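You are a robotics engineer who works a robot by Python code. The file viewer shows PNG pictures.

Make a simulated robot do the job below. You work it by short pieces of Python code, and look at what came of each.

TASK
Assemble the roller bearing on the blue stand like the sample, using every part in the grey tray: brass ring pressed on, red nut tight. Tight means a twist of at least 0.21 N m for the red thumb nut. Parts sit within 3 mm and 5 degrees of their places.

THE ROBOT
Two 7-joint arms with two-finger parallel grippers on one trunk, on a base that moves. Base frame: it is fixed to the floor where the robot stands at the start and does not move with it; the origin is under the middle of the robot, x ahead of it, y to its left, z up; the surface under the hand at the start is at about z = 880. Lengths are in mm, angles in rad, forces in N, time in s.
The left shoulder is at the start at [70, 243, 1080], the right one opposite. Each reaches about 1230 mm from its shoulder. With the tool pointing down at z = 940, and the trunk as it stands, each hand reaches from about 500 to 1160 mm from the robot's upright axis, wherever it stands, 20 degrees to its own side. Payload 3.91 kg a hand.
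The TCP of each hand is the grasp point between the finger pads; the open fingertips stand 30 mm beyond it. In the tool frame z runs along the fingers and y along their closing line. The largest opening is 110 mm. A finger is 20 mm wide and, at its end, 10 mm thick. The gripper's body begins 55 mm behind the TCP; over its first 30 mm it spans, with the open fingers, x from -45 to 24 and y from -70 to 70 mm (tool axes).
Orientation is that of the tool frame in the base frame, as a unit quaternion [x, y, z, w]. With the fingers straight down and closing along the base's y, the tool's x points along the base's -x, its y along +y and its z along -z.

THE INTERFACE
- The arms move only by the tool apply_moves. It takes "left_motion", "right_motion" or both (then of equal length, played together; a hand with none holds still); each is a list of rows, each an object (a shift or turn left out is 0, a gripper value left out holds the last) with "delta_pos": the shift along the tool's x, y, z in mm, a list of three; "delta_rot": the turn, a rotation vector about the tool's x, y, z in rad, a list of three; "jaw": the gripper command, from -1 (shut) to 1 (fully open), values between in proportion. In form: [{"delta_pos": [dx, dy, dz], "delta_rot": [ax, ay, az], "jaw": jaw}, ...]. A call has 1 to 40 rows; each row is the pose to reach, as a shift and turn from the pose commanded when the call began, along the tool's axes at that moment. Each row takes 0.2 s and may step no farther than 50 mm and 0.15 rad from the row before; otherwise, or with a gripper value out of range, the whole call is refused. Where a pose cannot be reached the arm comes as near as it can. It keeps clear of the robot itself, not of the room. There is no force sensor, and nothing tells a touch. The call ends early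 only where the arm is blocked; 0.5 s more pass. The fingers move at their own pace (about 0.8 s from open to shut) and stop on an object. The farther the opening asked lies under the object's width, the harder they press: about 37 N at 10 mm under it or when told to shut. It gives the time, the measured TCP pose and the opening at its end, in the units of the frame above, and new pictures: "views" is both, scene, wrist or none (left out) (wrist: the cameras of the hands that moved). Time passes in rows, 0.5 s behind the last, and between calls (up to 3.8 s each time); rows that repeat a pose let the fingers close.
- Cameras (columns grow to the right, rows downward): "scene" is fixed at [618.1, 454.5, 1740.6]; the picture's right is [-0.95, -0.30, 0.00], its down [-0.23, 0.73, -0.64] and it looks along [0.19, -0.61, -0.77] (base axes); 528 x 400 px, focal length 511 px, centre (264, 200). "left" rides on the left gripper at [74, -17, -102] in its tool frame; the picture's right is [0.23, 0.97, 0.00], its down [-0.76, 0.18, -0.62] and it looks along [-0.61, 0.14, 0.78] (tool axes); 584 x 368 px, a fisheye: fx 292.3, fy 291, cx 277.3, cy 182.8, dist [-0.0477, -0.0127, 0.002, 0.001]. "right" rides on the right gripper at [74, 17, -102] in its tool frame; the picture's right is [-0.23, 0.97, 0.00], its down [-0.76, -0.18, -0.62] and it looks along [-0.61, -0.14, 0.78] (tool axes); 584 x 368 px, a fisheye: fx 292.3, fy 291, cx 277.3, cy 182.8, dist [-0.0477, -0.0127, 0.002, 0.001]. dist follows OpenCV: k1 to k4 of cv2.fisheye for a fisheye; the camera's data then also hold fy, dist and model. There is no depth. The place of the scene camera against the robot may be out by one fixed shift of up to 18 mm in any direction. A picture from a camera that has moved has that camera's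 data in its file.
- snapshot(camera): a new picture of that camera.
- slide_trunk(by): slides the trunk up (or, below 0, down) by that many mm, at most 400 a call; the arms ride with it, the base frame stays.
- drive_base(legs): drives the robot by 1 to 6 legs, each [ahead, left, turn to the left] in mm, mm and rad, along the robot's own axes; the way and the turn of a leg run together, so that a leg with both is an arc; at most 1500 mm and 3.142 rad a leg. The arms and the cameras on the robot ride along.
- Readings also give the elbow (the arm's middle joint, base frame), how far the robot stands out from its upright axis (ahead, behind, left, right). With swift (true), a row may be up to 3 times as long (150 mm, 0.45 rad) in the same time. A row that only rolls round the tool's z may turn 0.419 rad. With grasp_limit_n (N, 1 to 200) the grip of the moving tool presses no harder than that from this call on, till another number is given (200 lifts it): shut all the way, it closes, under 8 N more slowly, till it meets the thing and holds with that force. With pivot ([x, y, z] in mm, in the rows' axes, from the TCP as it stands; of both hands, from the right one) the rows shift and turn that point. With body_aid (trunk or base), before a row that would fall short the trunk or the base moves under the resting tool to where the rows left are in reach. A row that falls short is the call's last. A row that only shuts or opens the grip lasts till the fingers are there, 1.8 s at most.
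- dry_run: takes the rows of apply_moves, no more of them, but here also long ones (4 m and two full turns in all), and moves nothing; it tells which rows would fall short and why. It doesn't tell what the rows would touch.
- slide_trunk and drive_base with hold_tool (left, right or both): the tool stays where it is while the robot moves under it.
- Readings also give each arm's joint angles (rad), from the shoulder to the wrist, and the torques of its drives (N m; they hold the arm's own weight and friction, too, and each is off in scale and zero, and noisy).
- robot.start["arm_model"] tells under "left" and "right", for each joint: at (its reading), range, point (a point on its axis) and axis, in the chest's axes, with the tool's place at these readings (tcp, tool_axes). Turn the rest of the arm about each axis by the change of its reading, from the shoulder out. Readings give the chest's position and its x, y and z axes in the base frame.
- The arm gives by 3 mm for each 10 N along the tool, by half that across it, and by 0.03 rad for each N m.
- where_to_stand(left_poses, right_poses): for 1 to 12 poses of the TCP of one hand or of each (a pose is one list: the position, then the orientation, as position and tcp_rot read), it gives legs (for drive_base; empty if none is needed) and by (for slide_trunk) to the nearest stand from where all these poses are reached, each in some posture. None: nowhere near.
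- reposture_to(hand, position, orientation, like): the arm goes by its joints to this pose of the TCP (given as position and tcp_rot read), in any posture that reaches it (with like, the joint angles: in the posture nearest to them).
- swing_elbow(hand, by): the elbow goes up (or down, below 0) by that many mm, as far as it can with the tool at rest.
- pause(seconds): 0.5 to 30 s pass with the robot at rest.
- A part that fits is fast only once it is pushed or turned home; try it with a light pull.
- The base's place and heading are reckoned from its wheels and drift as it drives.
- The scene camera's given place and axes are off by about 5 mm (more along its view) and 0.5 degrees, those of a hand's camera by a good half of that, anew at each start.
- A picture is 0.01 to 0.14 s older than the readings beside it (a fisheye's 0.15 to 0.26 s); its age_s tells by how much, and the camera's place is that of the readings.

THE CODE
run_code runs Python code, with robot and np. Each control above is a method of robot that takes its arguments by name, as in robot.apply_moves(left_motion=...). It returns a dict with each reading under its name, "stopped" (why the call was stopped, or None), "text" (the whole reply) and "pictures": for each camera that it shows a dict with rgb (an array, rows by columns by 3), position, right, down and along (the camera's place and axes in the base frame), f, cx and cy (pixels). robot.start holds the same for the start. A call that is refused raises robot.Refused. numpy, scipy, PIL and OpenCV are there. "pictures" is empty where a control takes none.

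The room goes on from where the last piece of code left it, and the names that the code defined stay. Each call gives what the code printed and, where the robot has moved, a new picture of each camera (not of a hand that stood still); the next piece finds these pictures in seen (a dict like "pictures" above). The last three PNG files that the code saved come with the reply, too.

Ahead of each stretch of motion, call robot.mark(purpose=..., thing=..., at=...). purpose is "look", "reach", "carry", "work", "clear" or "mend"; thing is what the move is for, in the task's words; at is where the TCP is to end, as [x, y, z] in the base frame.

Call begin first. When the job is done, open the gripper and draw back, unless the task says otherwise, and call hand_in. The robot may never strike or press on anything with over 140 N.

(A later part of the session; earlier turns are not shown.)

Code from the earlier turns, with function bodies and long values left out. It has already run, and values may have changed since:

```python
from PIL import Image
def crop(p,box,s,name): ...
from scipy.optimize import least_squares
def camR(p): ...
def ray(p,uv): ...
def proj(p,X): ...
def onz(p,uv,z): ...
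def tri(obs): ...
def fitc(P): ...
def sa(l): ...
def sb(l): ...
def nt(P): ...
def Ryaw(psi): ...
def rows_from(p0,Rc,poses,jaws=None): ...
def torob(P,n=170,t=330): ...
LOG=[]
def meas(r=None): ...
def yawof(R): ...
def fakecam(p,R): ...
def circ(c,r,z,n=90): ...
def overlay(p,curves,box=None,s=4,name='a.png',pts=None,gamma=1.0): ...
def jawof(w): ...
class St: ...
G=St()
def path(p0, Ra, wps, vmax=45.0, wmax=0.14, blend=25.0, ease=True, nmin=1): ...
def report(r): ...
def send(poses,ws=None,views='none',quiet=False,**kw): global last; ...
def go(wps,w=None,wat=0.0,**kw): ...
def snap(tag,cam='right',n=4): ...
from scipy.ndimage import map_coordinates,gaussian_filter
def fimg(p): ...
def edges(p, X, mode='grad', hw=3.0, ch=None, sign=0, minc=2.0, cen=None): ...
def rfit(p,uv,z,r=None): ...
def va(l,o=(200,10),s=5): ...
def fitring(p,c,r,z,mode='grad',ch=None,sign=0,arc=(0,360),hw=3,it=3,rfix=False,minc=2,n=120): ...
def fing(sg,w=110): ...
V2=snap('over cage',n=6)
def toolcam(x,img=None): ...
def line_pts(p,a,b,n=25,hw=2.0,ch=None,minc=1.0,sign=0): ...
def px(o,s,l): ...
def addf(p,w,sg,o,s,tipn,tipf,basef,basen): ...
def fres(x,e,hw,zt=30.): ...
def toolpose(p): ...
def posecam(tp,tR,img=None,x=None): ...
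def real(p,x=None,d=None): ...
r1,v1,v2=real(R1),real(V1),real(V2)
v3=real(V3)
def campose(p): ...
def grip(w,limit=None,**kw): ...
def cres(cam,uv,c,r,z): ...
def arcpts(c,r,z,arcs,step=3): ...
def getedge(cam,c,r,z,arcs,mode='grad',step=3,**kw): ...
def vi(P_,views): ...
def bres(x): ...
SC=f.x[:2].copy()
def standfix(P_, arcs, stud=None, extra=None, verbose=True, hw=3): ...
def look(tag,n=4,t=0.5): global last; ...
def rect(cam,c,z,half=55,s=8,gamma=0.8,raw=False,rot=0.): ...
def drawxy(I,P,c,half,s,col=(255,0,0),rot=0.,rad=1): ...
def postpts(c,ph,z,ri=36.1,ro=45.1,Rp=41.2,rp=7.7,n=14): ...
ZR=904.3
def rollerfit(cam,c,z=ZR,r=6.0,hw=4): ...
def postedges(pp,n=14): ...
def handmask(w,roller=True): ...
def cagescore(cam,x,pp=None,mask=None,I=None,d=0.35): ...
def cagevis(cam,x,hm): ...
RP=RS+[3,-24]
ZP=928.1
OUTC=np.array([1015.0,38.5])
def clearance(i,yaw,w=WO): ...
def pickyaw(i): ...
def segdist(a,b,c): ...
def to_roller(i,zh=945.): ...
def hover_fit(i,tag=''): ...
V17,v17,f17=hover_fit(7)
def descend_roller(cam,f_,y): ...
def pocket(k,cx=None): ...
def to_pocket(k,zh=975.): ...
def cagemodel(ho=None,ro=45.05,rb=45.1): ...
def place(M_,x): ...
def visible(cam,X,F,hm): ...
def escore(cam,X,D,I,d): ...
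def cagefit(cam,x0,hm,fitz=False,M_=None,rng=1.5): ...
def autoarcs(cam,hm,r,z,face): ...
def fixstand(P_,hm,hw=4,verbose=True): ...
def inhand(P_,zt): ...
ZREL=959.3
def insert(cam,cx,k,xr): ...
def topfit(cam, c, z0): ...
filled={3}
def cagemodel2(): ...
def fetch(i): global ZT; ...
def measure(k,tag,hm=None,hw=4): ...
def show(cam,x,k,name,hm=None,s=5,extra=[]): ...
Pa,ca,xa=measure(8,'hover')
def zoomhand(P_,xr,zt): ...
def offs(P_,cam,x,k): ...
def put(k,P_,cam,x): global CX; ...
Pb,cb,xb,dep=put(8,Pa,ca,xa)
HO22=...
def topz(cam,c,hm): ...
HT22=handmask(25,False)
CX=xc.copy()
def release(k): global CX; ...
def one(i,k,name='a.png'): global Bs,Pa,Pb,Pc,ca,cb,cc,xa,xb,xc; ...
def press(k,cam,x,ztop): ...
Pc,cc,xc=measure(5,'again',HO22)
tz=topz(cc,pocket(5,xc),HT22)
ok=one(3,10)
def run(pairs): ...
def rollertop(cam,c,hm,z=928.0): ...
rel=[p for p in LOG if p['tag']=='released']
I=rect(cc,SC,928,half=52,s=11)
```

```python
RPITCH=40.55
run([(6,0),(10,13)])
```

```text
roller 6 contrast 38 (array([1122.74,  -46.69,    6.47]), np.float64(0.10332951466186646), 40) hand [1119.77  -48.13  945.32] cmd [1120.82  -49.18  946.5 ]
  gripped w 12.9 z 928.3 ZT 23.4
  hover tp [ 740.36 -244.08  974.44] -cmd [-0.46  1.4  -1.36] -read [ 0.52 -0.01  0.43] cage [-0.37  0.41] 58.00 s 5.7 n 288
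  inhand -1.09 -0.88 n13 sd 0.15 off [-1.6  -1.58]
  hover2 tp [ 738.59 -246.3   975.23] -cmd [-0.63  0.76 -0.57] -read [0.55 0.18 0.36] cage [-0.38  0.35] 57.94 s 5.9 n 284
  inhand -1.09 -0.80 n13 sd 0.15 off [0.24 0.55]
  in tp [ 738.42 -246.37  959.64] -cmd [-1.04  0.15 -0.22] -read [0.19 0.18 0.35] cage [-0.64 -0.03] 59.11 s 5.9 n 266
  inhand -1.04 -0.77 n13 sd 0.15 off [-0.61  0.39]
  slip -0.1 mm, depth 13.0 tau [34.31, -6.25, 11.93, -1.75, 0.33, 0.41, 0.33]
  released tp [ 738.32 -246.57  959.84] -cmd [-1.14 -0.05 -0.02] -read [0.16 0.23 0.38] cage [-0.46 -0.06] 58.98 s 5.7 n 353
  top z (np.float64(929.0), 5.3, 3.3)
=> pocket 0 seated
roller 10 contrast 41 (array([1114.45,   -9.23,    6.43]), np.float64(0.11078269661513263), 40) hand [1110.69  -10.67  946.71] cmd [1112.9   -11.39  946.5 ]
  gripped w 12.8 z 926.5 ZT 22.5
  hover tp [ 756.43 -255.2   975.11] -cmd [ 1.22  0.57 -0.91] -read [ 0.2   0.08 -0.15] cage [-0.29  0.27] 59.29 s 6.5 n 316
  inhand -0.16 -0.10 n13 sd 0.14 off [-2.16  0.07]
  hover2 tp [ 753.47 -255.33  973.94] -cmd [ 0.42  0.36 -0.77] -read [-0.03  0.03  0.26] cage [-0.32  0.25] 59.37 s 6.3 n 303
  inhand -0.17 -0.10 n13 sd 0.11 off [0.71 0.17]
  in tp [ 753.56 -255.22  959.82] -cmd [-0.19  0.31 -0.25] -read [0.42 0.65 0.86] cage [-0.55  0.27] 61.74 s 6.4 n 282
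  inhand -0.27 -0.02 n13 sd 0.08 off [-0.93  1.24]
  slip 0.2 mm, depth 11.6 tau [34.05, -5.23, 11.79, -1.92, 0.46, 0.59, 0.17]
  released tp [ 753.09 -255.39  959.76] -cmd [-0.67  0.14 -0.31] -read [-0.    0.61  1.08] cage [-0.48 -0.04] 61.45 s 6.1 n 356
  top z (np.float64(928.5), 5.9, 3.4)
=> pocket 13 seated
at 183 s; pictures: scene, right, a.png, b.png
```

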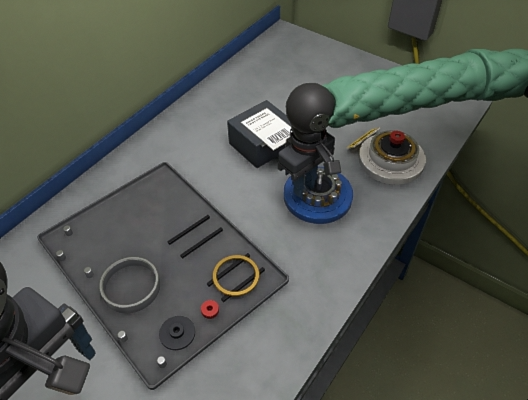

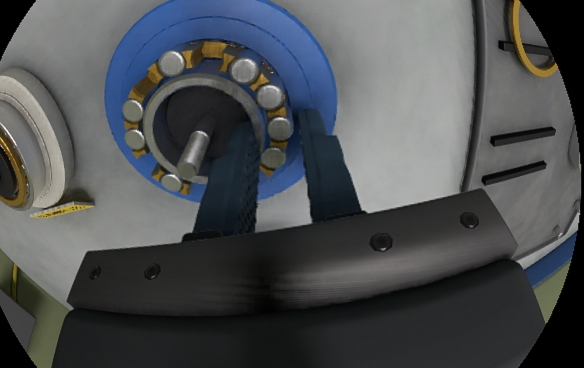

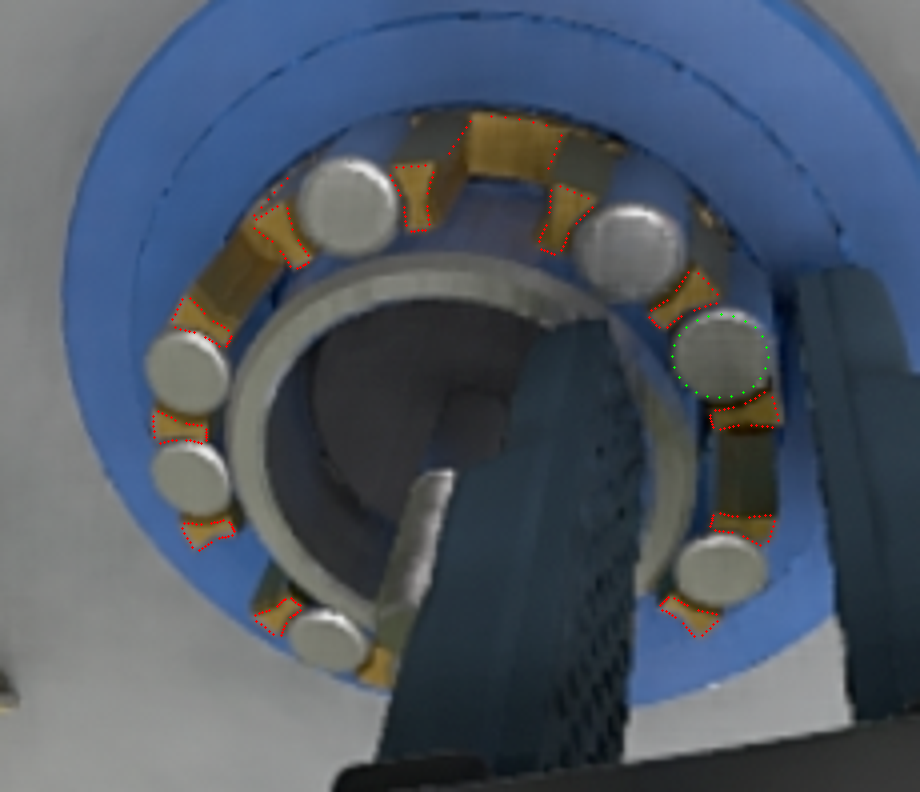

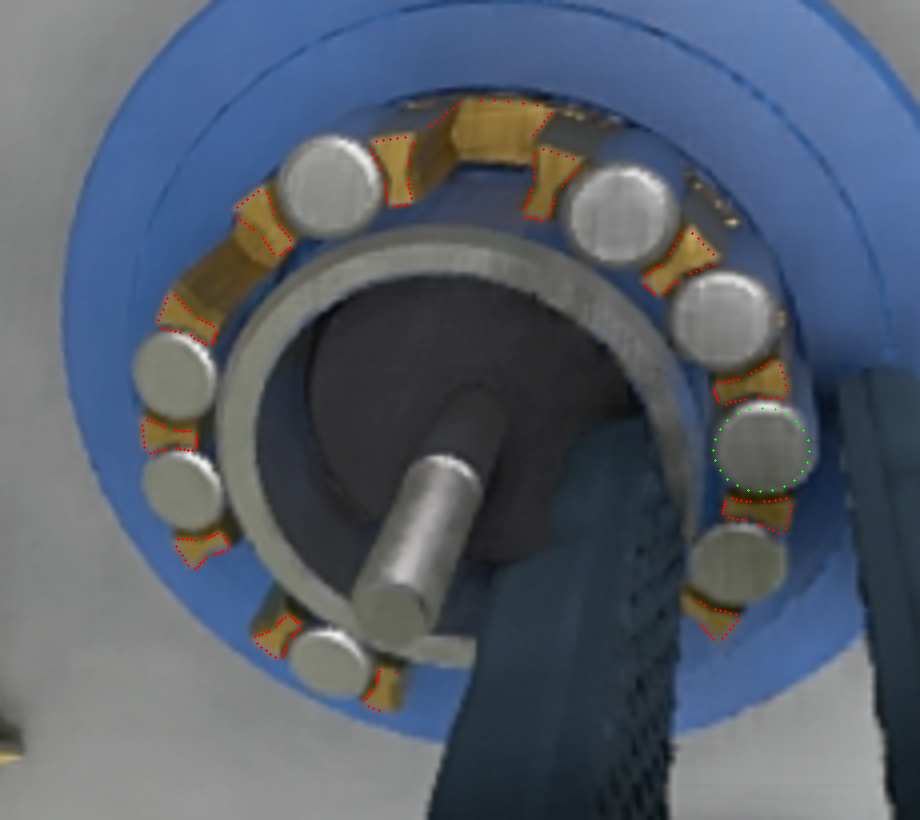

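```python
def offs(P_,cam,x,k):
    ih=inhand(P_,ZT); xr=(ih[0] if abs(ih[0]-ih[1])>0.7 else 0.5*(ih[0]+ih[1]))+0.5
    d=pocket(k,x)-(cam['tp']+cam['tR']@np.array([xr,0,40.]))[:2]
    print('  inhand %.2f %.2f n%d sd %.2f'%ih,'off',d); return d,ih
Bo=np.array([-1.8,-1.0,-0.8])
run([(5,11),(9,9)])
```

```text
roller 5 contrast 40 (array([1192.41,  -36.96,    6.27]), np.float64(0.08889604551117847), 40) hand [1194.44  -37.38  944.82] cmd [1192.86  -38.06  946.8 ]
  gripped w 13.0 z 928.2 ZT 23.3
  hover tp [ 762.61 -287.65  975.54] -cmd [-4.13 -0.5  -0.43] -read [ 0.41  0.53 -0.15] cage [-0.3  -0.06] 61.66 s 7.6 n 284
  inhand -2.39 -2.33 n13 sd 0.13 off [2.76 1.94]
  hover2 tp [ 767.27 -284.47  974.75] -cmd [-2.23  0.74 -0.33] -read [-0.74  0.39  0.29] cage [-0.27 -0.09] 61.65 s 7.4 n 288
  inhand -2.39 -2.65 n13 sd 0.12 off [-2.03 -1.22]
Traceback (most recent call last):
  File "code53", line 7, in <module>
    run([(5,11),(9,9)])
    ~~~^^^^^^^^^^^^^^^^
  File "code50", line 4, in run
    ok=one(i,k,nm); print('=> pocket',k,'seated' if ok else 'proud')
  File "code47", line 25, in one
    Pb,cb,xb,dep=put(k,Pa,ca,xa)
                 ~~~^^^^^^^^^^^^
  File "code46", line 13, in put
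    if np.linalg.norm(d)>2.0: raise RuntimeError('still off')
                              ^^^^^^^^^^^^^^^^^^^^^^^^^^^^^^^
RuntimeError: still off
at 196 s; pictures: scene, right
```

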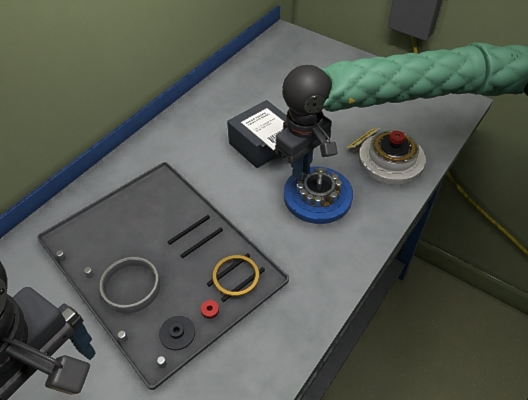

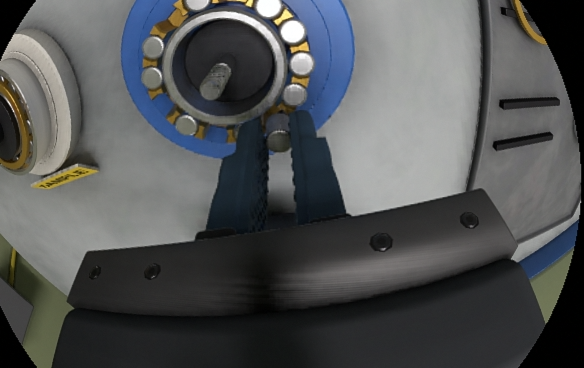

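```python
BST=np.array([-0.7,0.1])
def cmdshift(cam,d):
    e=(cam['tp']-G.p)[:2]-BST; n=np.linalg.norm(e)
    k_=0.35 if n<1 else min(0.35+0.4*(n-1),0.8)
    return d+k_*e
def put(k,P_,cam,x):
    global CX
    d,ih=offs(P_,cam,x,k); CX=x.copy(); s_=cmdshift(cam,d)
    if np.linalg.norm(d)>1.2 or np.linalg.norm(s_-d)>0.8:
        dz=min(930.3+ZT+21-cam['tp'][2],0)
        send([(G.p+[s_[0]*.6,s_[1]*.6,dz*0.3],G.R),(G.p+[s_[0],s_[1],dz],G.R)],quiet=True)
        P_,cam,x=measure(k,'hover2'); d,ih=offs(P_,cam,x,k); CX=x.copy(); s_=cmdshift(cam,d)
        if np.linalg.norm(d)>2.0: raise RuntimeError('still off')
    dz=ZREL-cam['tp'][2]; p=G.p+[s_[0],s_[1],0]
    send([(p+[0,0,-0.5],G.R),(p+[0,0,-2.5],G.R),(p+[0,0,dz*0.45],G.R),(p+[0,0,dz*0.75],G.R),(p+[0,0,dz],G.R)],quiet=True)
    P2,c2,x2=measure(k,'in'); d2,ih2=offs(P2,c2,x2,k)
    dep=ZP-(c2['tp'][2]-ZT-21+(ih[0]-ih2[0])/0.55)
    print('  slip %.1f mm, depth %.1f'%((ih[0]-ih2[0])/0.55,dep))
    return P2,c2,x2,dep
Bs=np.array([-0.7,0.1,-0.9])
def one(i,k,name='a.png',skip=False):
    global Pa,ca,xa,Pb,cb,xb,Pc,cc,xc
    if not skip: fetch(i); to_pocket(k)
    Pa,ca,xa=measure(k,'hover')
    Pb,cb,xb,dep=put(k,Pa,ca,xa)
    if dep<7.5: show(cb,xb,k,name); raise RuntimeError('not in')
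    Pc,cc,xc,tz=release(k)
    show(cc,xc,k,name,HO22,s=4,extra=[circ(pocket(k,xc),6,928,24)])
    return tz[0]<930.6
print(one(5,11,skip=True))
```

```text
hover tp [ 767.28 -284.47  974.74] -cmd [-2.21  0.74 -0.35] -read [-0.63  0.39  0.18] cage [-0.29 -0.08] 61.61 s 7.5 n 288
  inhand -2.39 -2.67 n13 sd 0.12 off [-2.08 -1.23]
  hover2 tp [ 765.05 -285.54  974.14] -cmd [-1.44  0.51 -0.86] -read [0.09 1.09 0.19] cage [-0.28 -0.02] 61.59 s 7.7 n 282
  inhand -2.41 -2.57 n13 sd 0.12 off [ 0.24 -0.09]
  in tp [ 765.9  -285.21  959.78] -cmd [-0.57  0.79 -0.38] -read [ 0.27 -0.02  0.82] cage [0.08 0.18] 61.99 s 8.0 n 284
  inhand -2.43 -3.64 n13 sd 0.12 off [-0.2   0.06]
  slip 0.0 mm, depth 12.6
  released tp [ 765.44 -285.41  959.7 ] -cmd [-1.03  0.59 -0.46] -read [ 0.18  0.57 -0.28] cage [0.15 0.11] 62.04 s 7.3 n 325
  top z (np.float64(929.0), 5.5, 2.7)
True
at 201 s; pictures: scene, right, a.png
```

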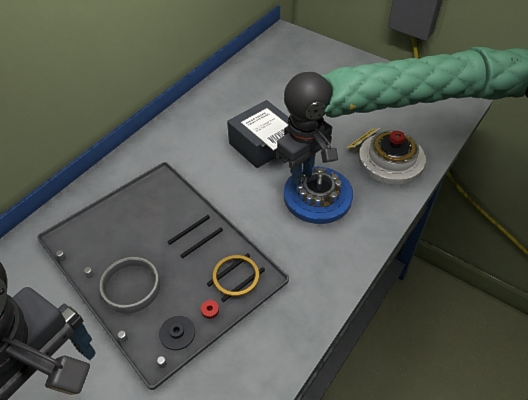

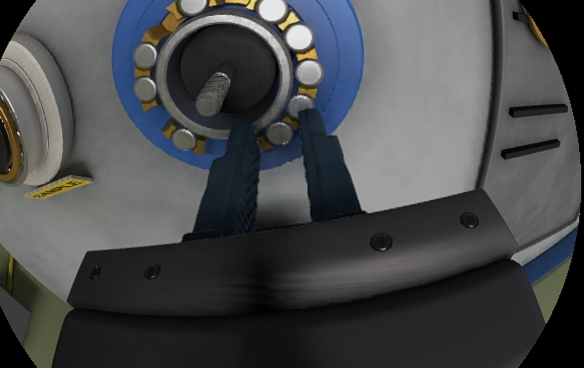

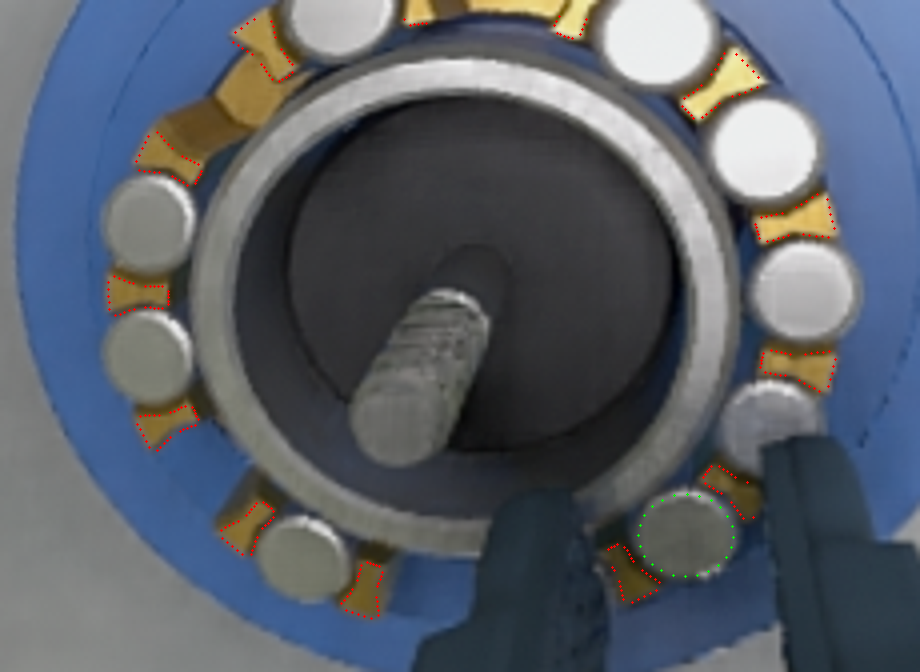

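```python
Bo=np.array([-0.8,-0.3,-0.8]); RP[[9,11]]+=[1.3,2.2]
run([(9,9),(11,7)])
```

```text
roller 9 contrast 51 (array([1173.28,   21.45,    6.42]), np.float64(0.12534722892923744), 40) hand [1171.79   21.14  945.61] cmd [1173.75   19.89  946.8 ]
  gripped w 12.9 z 928.3 ZT 23.4
  hover tp [ 751.29 -316.44  975.33] -cmd [-0.23  0.99 -0.57] -read [-0.03  0.76  0.17] cage [0.01 0.02] 61.72 s 7.8 n 256
  inhand 0.29 0.52 n13 sd 0.12 off [ 0.   -1.56]
  hover2 tp [ 751.26 -317.93  974.45] -cmd [-0.43  0.75 -0.81] -read [0.25 0.74 0.41] cage [ 0.03 -0.02] 61.62 s 7.9 n 251
  inhand 0.29 0.36 n13 sd 0.12 off [-0.05 -0.11]
  in tp [ 750.87 -317.55  960.51] -cmd [-0.86  1.01  0.4 ] -read [-0.16  0.28  0.12] cage [-0.01  0.13] 61.81 s 8.2 n 237
  inhand 0.30 0.70 n13 sd 0.08 off [ 0.51 -0.32]
  slip -0.0 mm, depth 12.0
  released tp [ 751.41 -317.65  959.75] -cmd [-0.32  0.91 -0.37] -read [0.06 0.88 0.53] cage [0.04 0.21] 61.91 s 7.7 n 264
  top z (np.float64(929.0), 6.0, 2.9)
=> pocket 9 seated
roller 11 contrast 51 (array([1100.56,   39.53,    6.38]), np.float64(0.07767431978005046), 40) hand [1099.98   39.13  944.5 ] cmd [1102.71   38.32  946.8 ]
  gripped w 12.9 z 928.0 ZT 23.2
  hover tp [ 718.36 -322.56  975.08] -cmd [ 1.62  1.23 -0.82] -read [-0.03  0.17  0.55] cage [-0.11  0.25] 61.75 s 9.2 n 338
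  inhand -0.18 -0.46 n13 sd 0.21 off [-2.45 -1.24]
  hover2 tp [ 716.94 -322.77  974.3 ] -cmd [ 0.8   1.36 -1.06] -read [0.81 0.74 0.1 ] cage [-0.17  0.29] 61.75 s 9.4 n 336
  inhand -0.18 -0.43 n13 sd 0.21 off [-1.12 -1.  ]
  in tp [ 716.14 -323.47  959.66] -cmd [ 0.01  0.72 -0.71] -read [-0.09  0.28  0.73] cage [0.21 0.2 ] 62.20 s 9.2 n 317
  inhand -0.18 0.61 n13 sd 0.18 off [ 0.54 -0.44]
  slip 0.0 mm, depth 12.7
  released tp [ 716.49 -323.66  959.79] -cmd [ 0.36  0.54 -0.58] -read [0.21 0.47 1.06] cage [ 0.24 -0.23] 61.66 s 8.7 n 377
  top z (np.float64(929.0), 5.7, 2.9)
=> pocket 7 seated
at 232 s; pictures: scene, right, a.png, b.png
```

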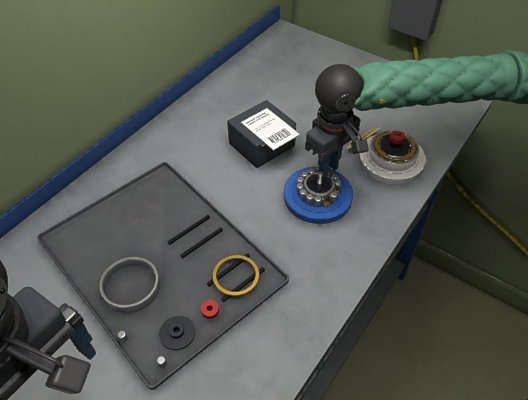

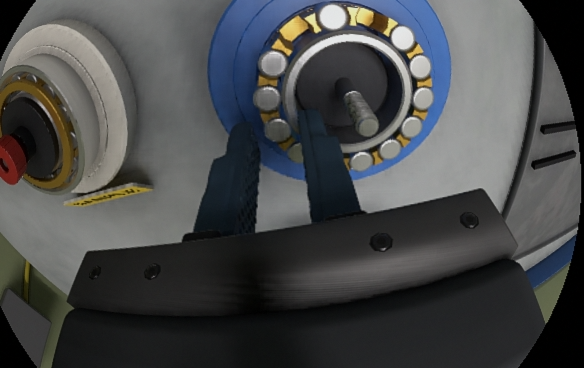

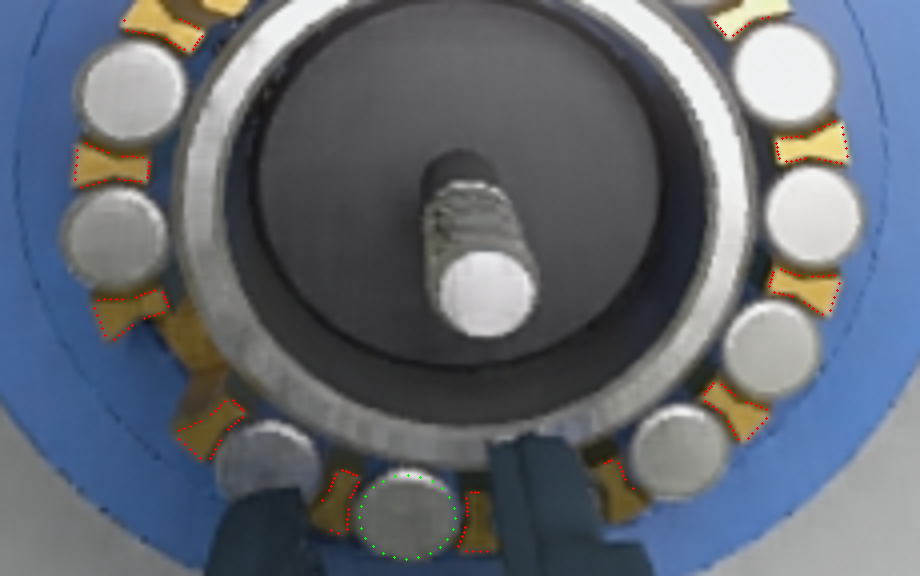

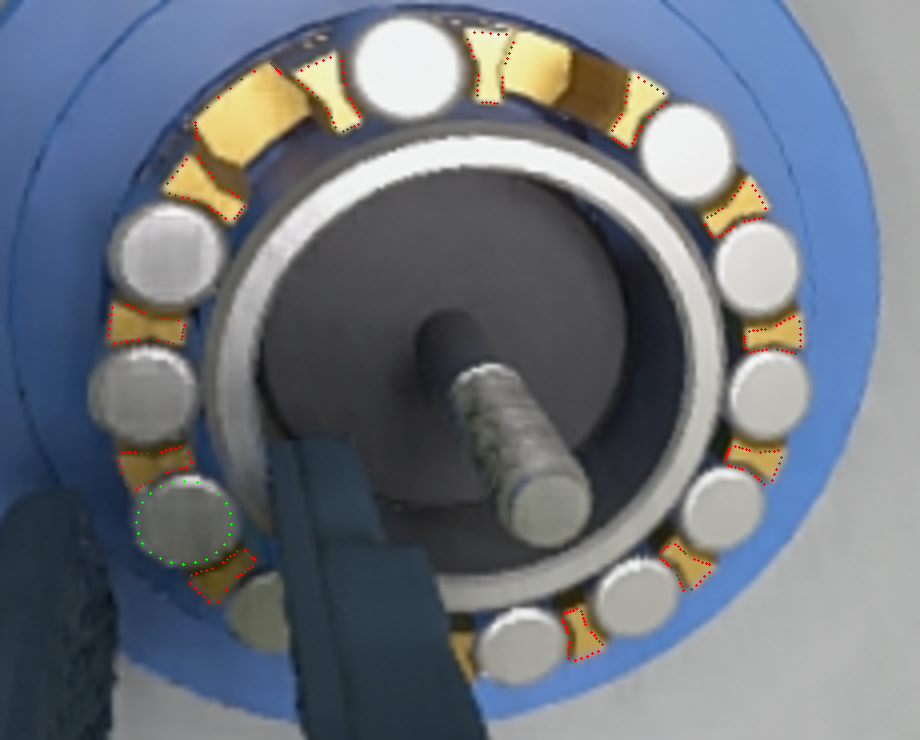

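```python
hv={p['tag']:p for p in LOG if p['tag'].startswith('hover roller')}
Pq=hv['hover roller 11']; Pw=hv['hover roller 9']; Pe=hv['hover roller 10']
Image.fromarray(np.vstack([overlay(real(Pq),[circ(RP[12],6,ZR,20)],(0,0,584,240),2,None,gamma=0.8),overlay(real(Pe),[circ(RP[12],6,ZR,20)],(0,0,584,240),2,None,gamma=0.8)])).save('a.png')
Image.fromarray(np.hstack([rect(real(p),(1090,70),890,half=40,s=5,rot=np.radians(60)) for p in (Pq,Pw,Pe)])).save('b.png')
print([real(p)['position'] for p in (Pq,Pw,Pe)])
```

```text
[array([1049.35,   87.35, 1042.59]), array([1120.67,   69.25, 1043.5 ]), array([1059.85,   37.17, 1044.88])]
at 232 s; pictures: a.png, b.png
```

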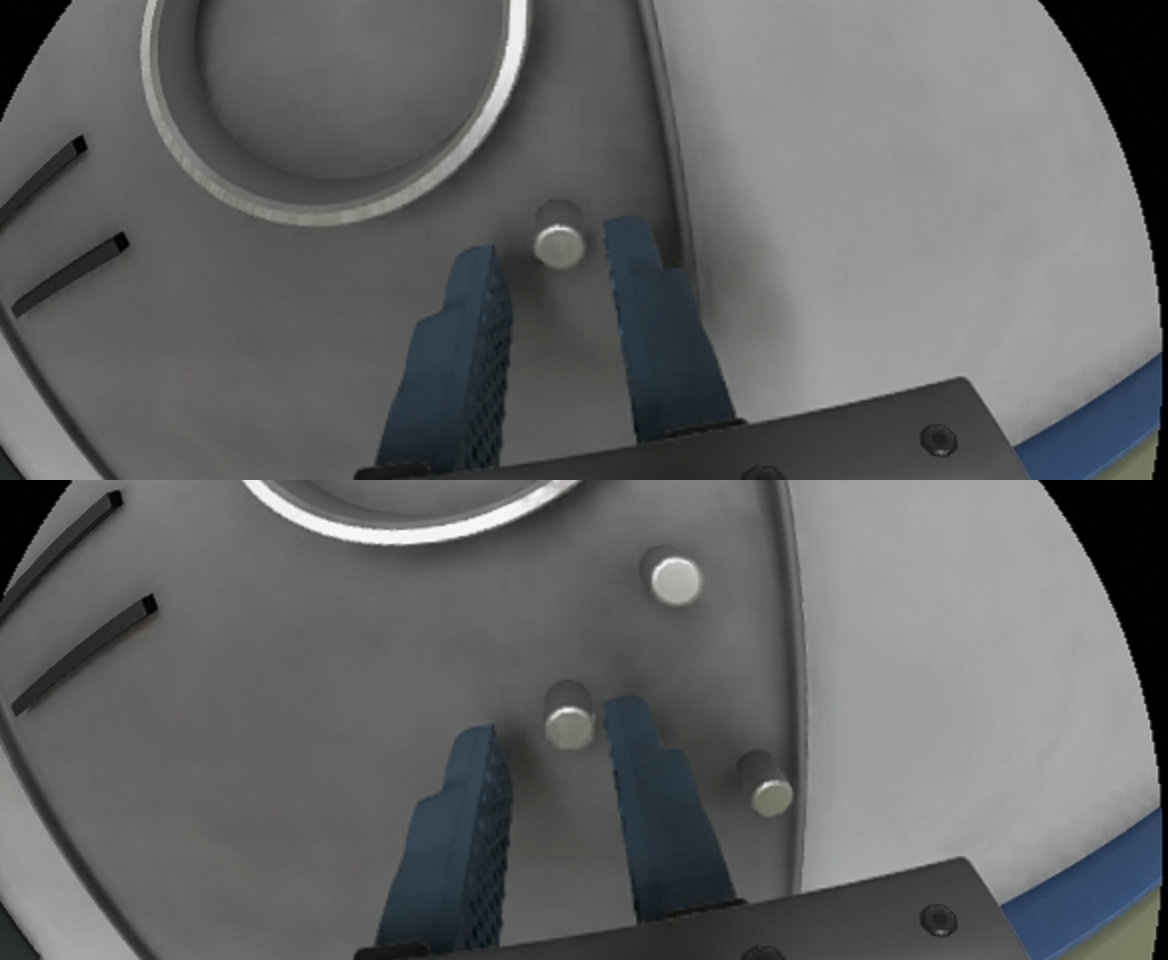

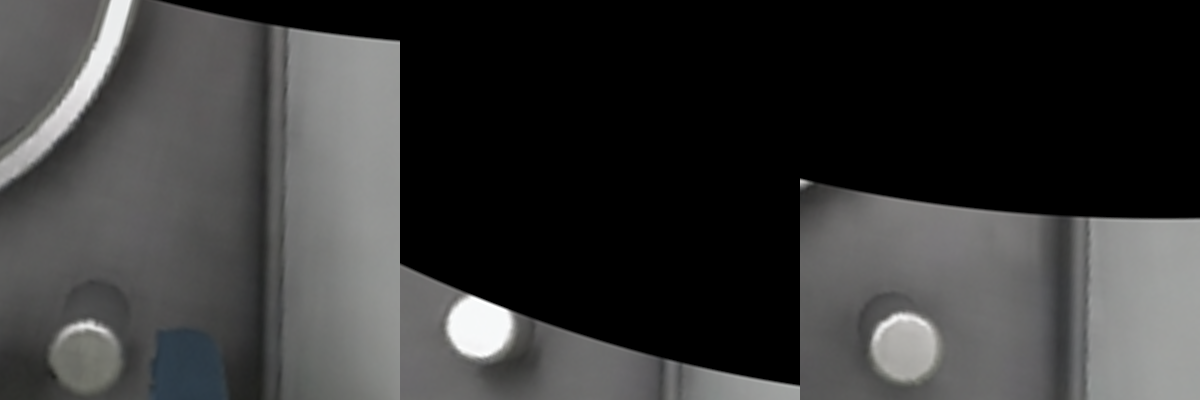

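```python
ims=[rect(c_,(1090,70),890,half=40,s=5,rot=np.radians(60)) for c_ in (real(Pq),v17,v3,v2)]
Image.fromarray(np.hstack(ims)).save('b.png')
tdir=np.array([0.5,0.866])
for c_,I in zip((real(Pq),v17,v3,v2),ims):
    pr=I[330:390].astype(float).mean((0,2)); g=np.gradient(gaussian_filter(pr,1.5)); j=250+np.argmax(g[250:380])
    t_=(j+.5)/5-40; ct=(c_['position'][:2]-[1090,70])@tdir
    print(round(t_,1),'slope',round((t_-ct)/(c_['position'][2]-890),2))
```

```text
16.5 slope 0.14
19.1 slope 0.82
18.5 slope 1.37
17.9 slope 1.24
at 232 s; pictures: b.png
```

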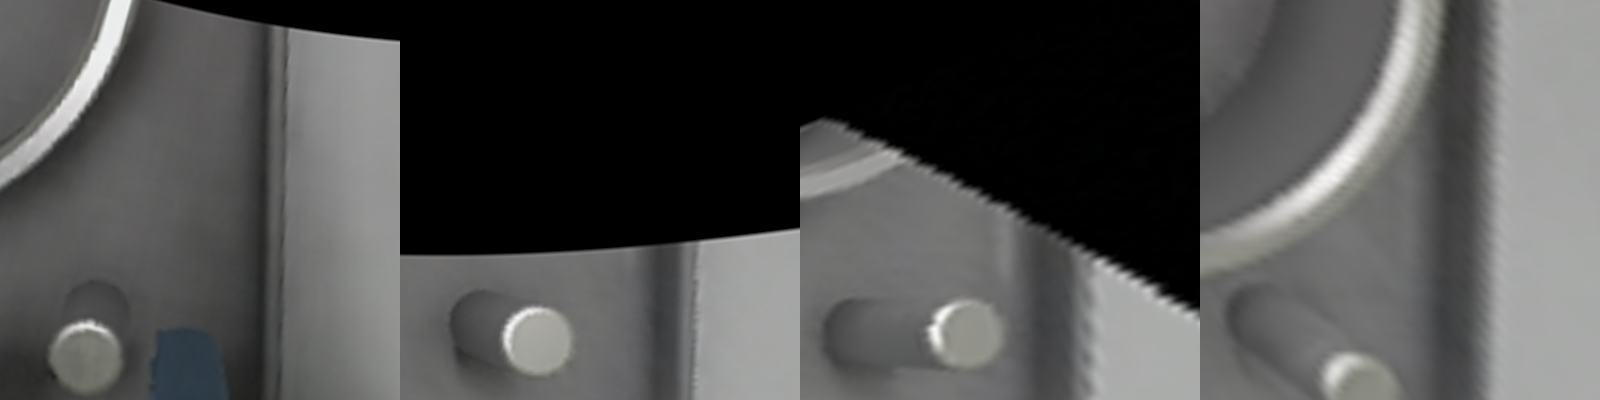

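```python
print(onz(v2,va([(818,138)],(400,25),6),ZR))
RP[12]+=[-0.5,2.5]; RP[13]+=[-1.5,2.5]
run([(12,4),(13,2)])
```

```text
[[978.1  134.26 904.3 ]]
roller 12 contrast 44 (array([977.37, 139.3 ,   6.41]), np.float64(0.10776949217232978), 39) hand [974.78 136.86 944.71] cmd [976.79 137.24 946.8 ]
  gripped w 12.8 z 927.7 ZT 23.1
  hover tp [ 688.02 -284.69  974.02] -cmd [ 0.93 -1.44 -1.88] -read [0.65 0.54 0.39] cage [-0.08 -0.02] 61.37 s 7.1 n 227
  inhand -0.74 -0.97 n13 sd 0.27 off [-2.34  2.02]
  hover2 tp [ 686.69 -282.99  974.24] -cmd [ 0.63 -0.53 -1.66] -read [0.7  0.2  0.39] cage [0.12 0.08] 61.50 s 6.9 n 215
  inhand -0.74 -0.93 n13 sd 0.28 off [-0.75  0.33]
  in tp [ 686.34 -282.53  959.84] -cmd [ 0.32 -0.06 -1.12] -read [0.81 0.77 0.84] cage [0.63 0.37] 61.92 s 7.4 n 186
  inhand -0.74 -0.94 n13 sd 0.27 off [ 0.14 -0.1 ]
  slip 0.0 mm, depth 12.4
  released tp [ 686.65 -282.62  960.52] -cmd [ 0.63 -0.15 -0.44] -read [0.69 0.35 0.98] cage [0.69 0.28] 61.82 s 6.6 n 228
  top z (np.float64(928.5), 5.1, 3.2)
=> pocket 4 seated
roller 13 contrast 43 (array([891.66, 160.87,   6.46]), np.float64(0.07962829228210477), 40) hand [889.22 159.88 943.44] cmd [890.9  158.32 946.8 ]
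  gripped w 12.7 z 928.4 ZT 23.4
  hover tp [ 703.91 -253.96  977.03] -cmd [-0.24 -2.13  1.13] -read [ 1.03 -0.27 -0.04] cage [0.28 0.78] 63.24 s 6.3 n 109
  inhand -0.50 -0.50 n13 sd 0.17 off [-1.87  2.01]
  hover2 tp [ 702.44 -252.87  973.04] -cmd [-0.21 -1.27 -0.58] -read [0.17 0.03 0.11] cage [0.36 0.54] 63.18 s 6.3 n 83
  inhand -0.50 -0.54 n13 sd 0.17 off [-0.26  0.68]
  in tp [ 702.71 -251.9   959.87] -cmd [ 0.06 -0.25 -0.01] -read [ 0.94 -0.43  0.74] cage [0.43 0.42] 63.01 s 6.6 n 53
  inhand -0.50 -0.87 n13 sd 0.15 off [-0.52 -0.26]
  slip 0.0 mm, depth 12.7
  released tp [ 702.55 -252.05  959.64] -cmd [-0.09 -0.4  -0.24] -read [ 0.31  0.14 -0.26] cage [0.32 0.55] 63.49 s 5.2 n 52
  top z (np.float64(929.0), 4.9, 3.1)
=> pocket 2 seated
at 263 s; pictures: scene, right, a.png, b.png
```

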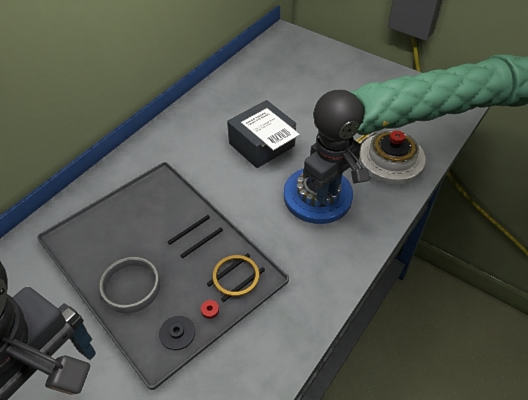

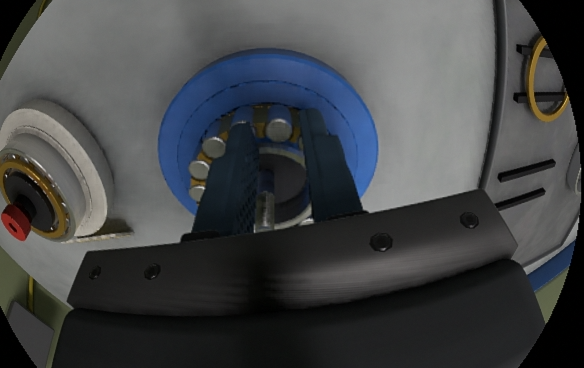

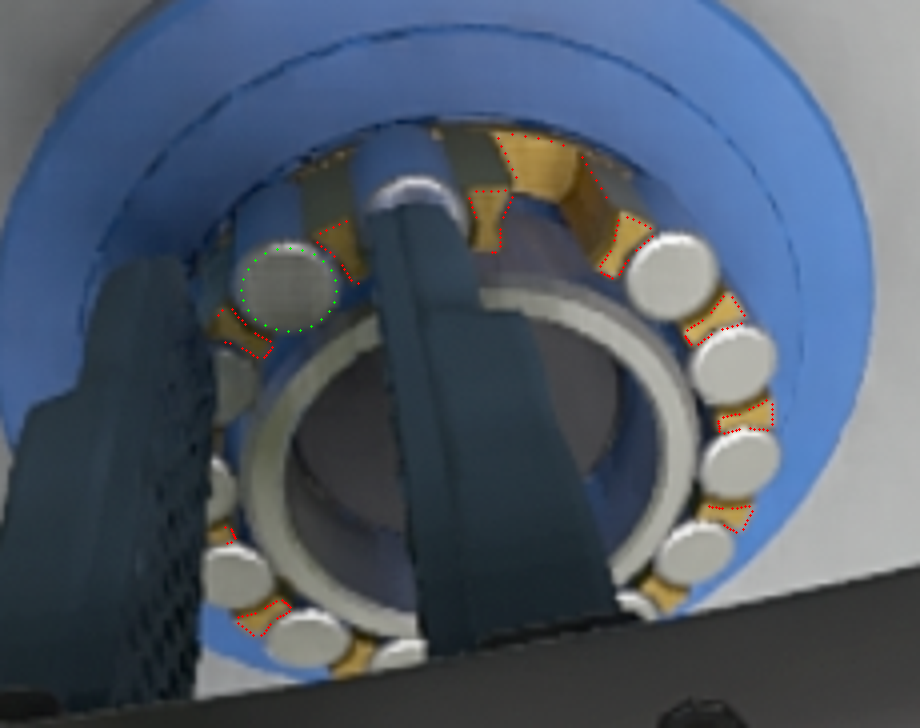

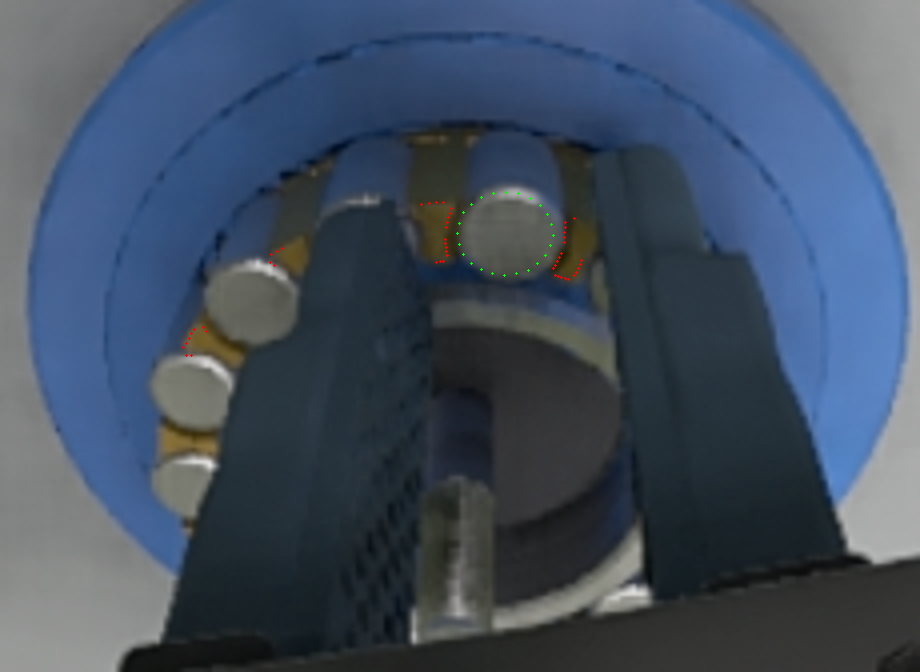

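```python
hv={p['tag']:p for p in LOG if p['tag'].startswith('hover roller')}
c12=real(hv['hover roller 12']); c13=real(hv['hover roller 13']); c11=real(hv['hover roller 11']); c8=real(hv['hover roller 8'])
Image.fromarray(np.vstack([overlay(c,[circ(OUTC,53.5,906)],(0,0,584,240),2,None,gamma=0.8) for c in (c12,c13)])).save('a.png')
I=np.hstack([rect(c,OUTC,906,half=62,s=5) for c in (c11,c12)]);I2=np.hstack([rect(c,OUTC,906,half=62,s=5) for c in (v2,c8)]); Image.fromarray(np.vstack([I,I2])).save('b.png')
```

```text
at 263 s; pictures: a.png, b.png
```

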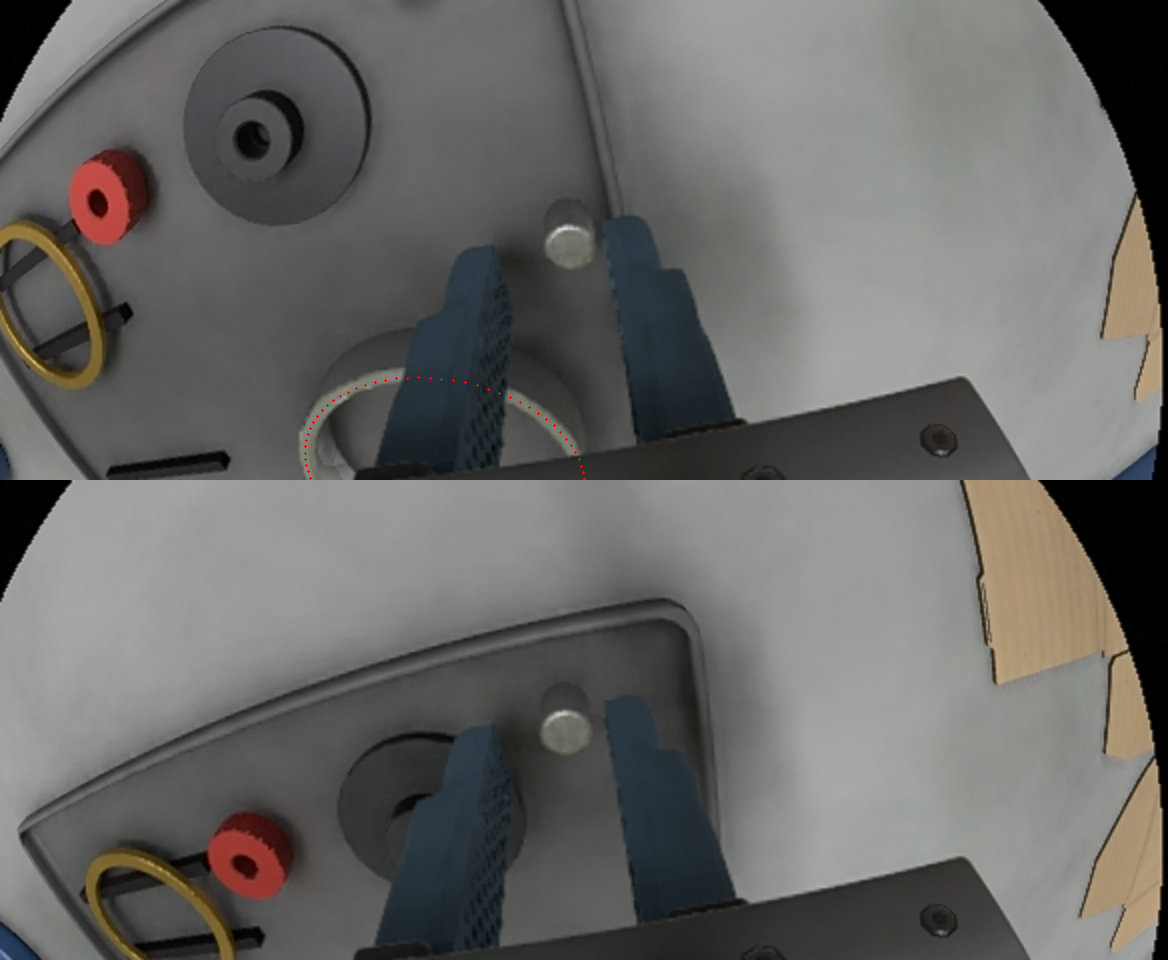

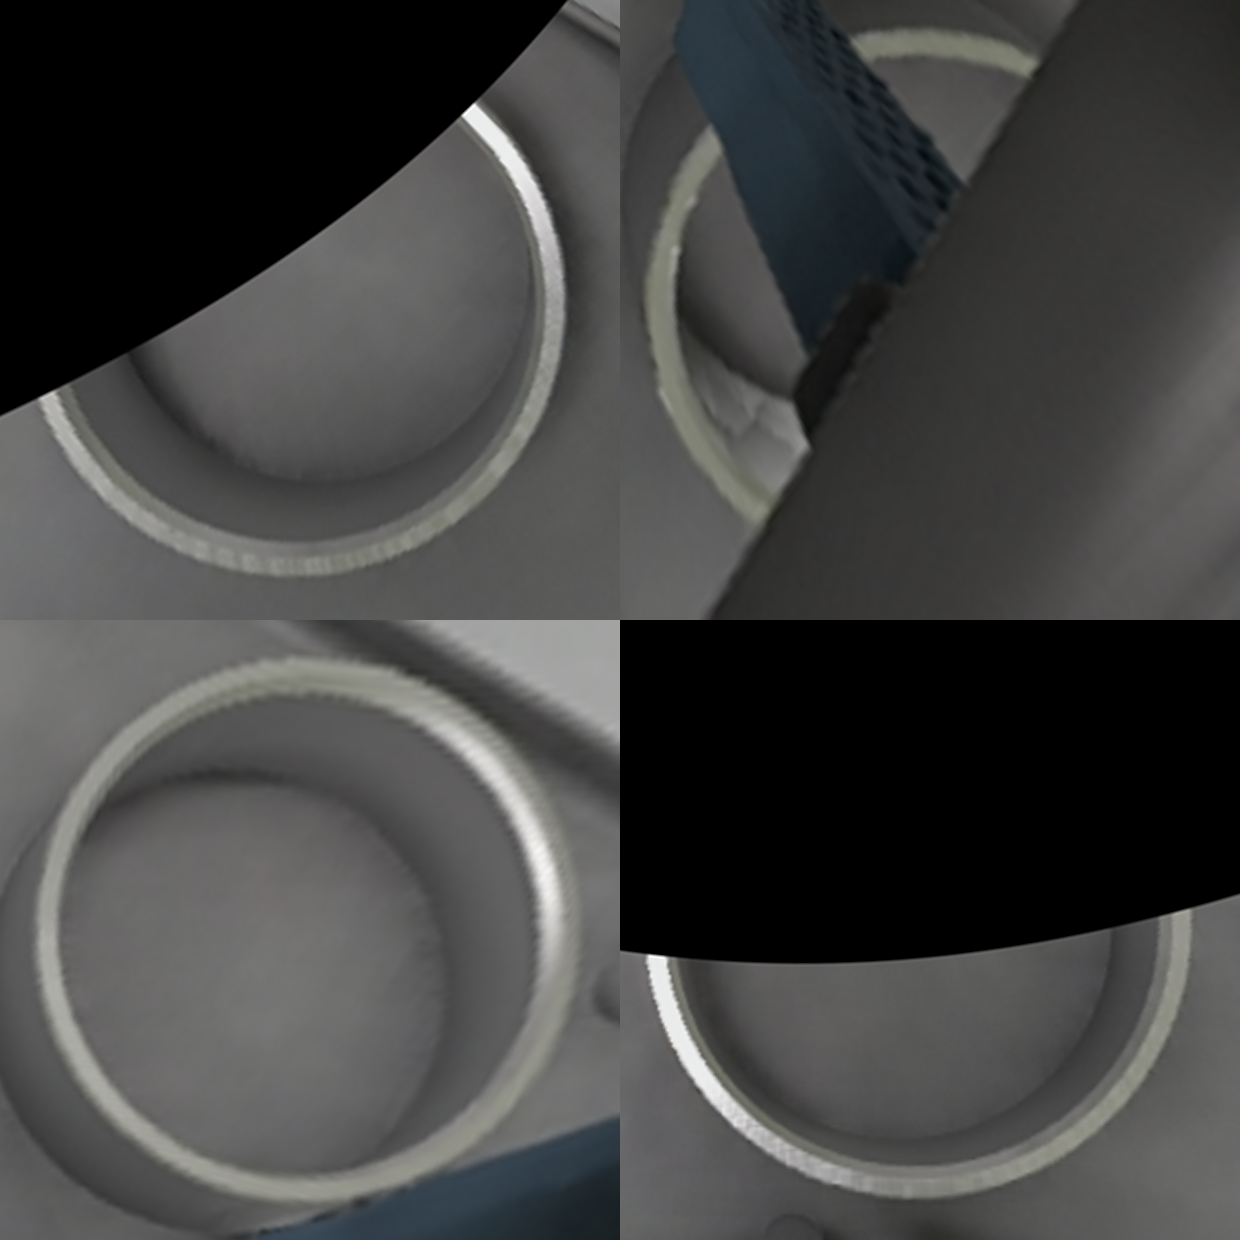

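```python
OO=[]
for c_,arcs in((c11,[(-160,40)]),(c8,[(-175,0)]),(v2,[(-50,260)]),(c12,[(55,105),(150,225)])):
    f_=fitring(c_,OUTC+[-1,1],53.7,906,sign=-1,hw=5,arc=arcs[-1],minc=3)[0][0] if c_ is not c12 else np.array([1013.5,41.5,53.7])
    uv=getedge(c_,f_[:2],f_[2],906,arcs,sign=-1,hw=2.5,minc=3); OO.append((c_,uv))
    print([ (z,rfit(c_,uv,z)[0]) for z in(904,906)])
def ores(x):
    o=[]
    for i,(c_,uv) in enumerate(OO):
        c2=dict(c_); c2['position']=c_['position']+x[4+3*i:7+3*i]; o.append(cres(c2,uv,x[:2],x[2],x[3])/0.6)
    return np.concatenate(o+[x[4:]/0.7])
g=least_squares(ores,np.r_[OUTC,53.7,906,np.zeros(12)],loss='soft_l1'); print(g.x,np.sqrt(np.diag(np.linalg.inv(g.jac.T@g.jac)))[:4])
OUTC=g.x[:2].copy(); ROUT,ZO=g.x[2:4]
print('nut top',tri([(c12,(98/2,203/2)),(c13,(244/2,(867-480)/2)),(real(V2) if False else c13,(244/2,(867-480)/2))]))
crop(c12,(0,5,200,205),6,'a.png'); crop(c13,(20,110,280,245),5,'b.png')
```

```text
[(904, array([1011.07,   38.9 ,   55.07])), (906, array([1011.62,   39.6 ,   54.28]))]
[(904, array([1012.97,   39.65,   55.4 ])), (906, array([1012.6 ,   39.59,   54.61]))]
[(904, array([1016.14,   39.73,   54.84])), (906, array([1014.53,   38.57,   54.26]))]
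[(904, array([1013.72,   38.69,   54.61])), (906, array([1012.43,   40.79,   53.83]))]
[1012.63   39.59   54.12  906.24    0.89   -0.13   -0.13    0.24    0.07   -0.9    -1.75    0.96    0.45   -0.13   -0.76    0.32] [0.57 0.49 0.32 0.98]
nut top (array([849.29,  44.2 , 900.99]), [array([-1.,  1.]), array([ 0.4, -0.5]), array([ 0.4, -0.5])])
at 263 s; pictures: a.png, b.png
```

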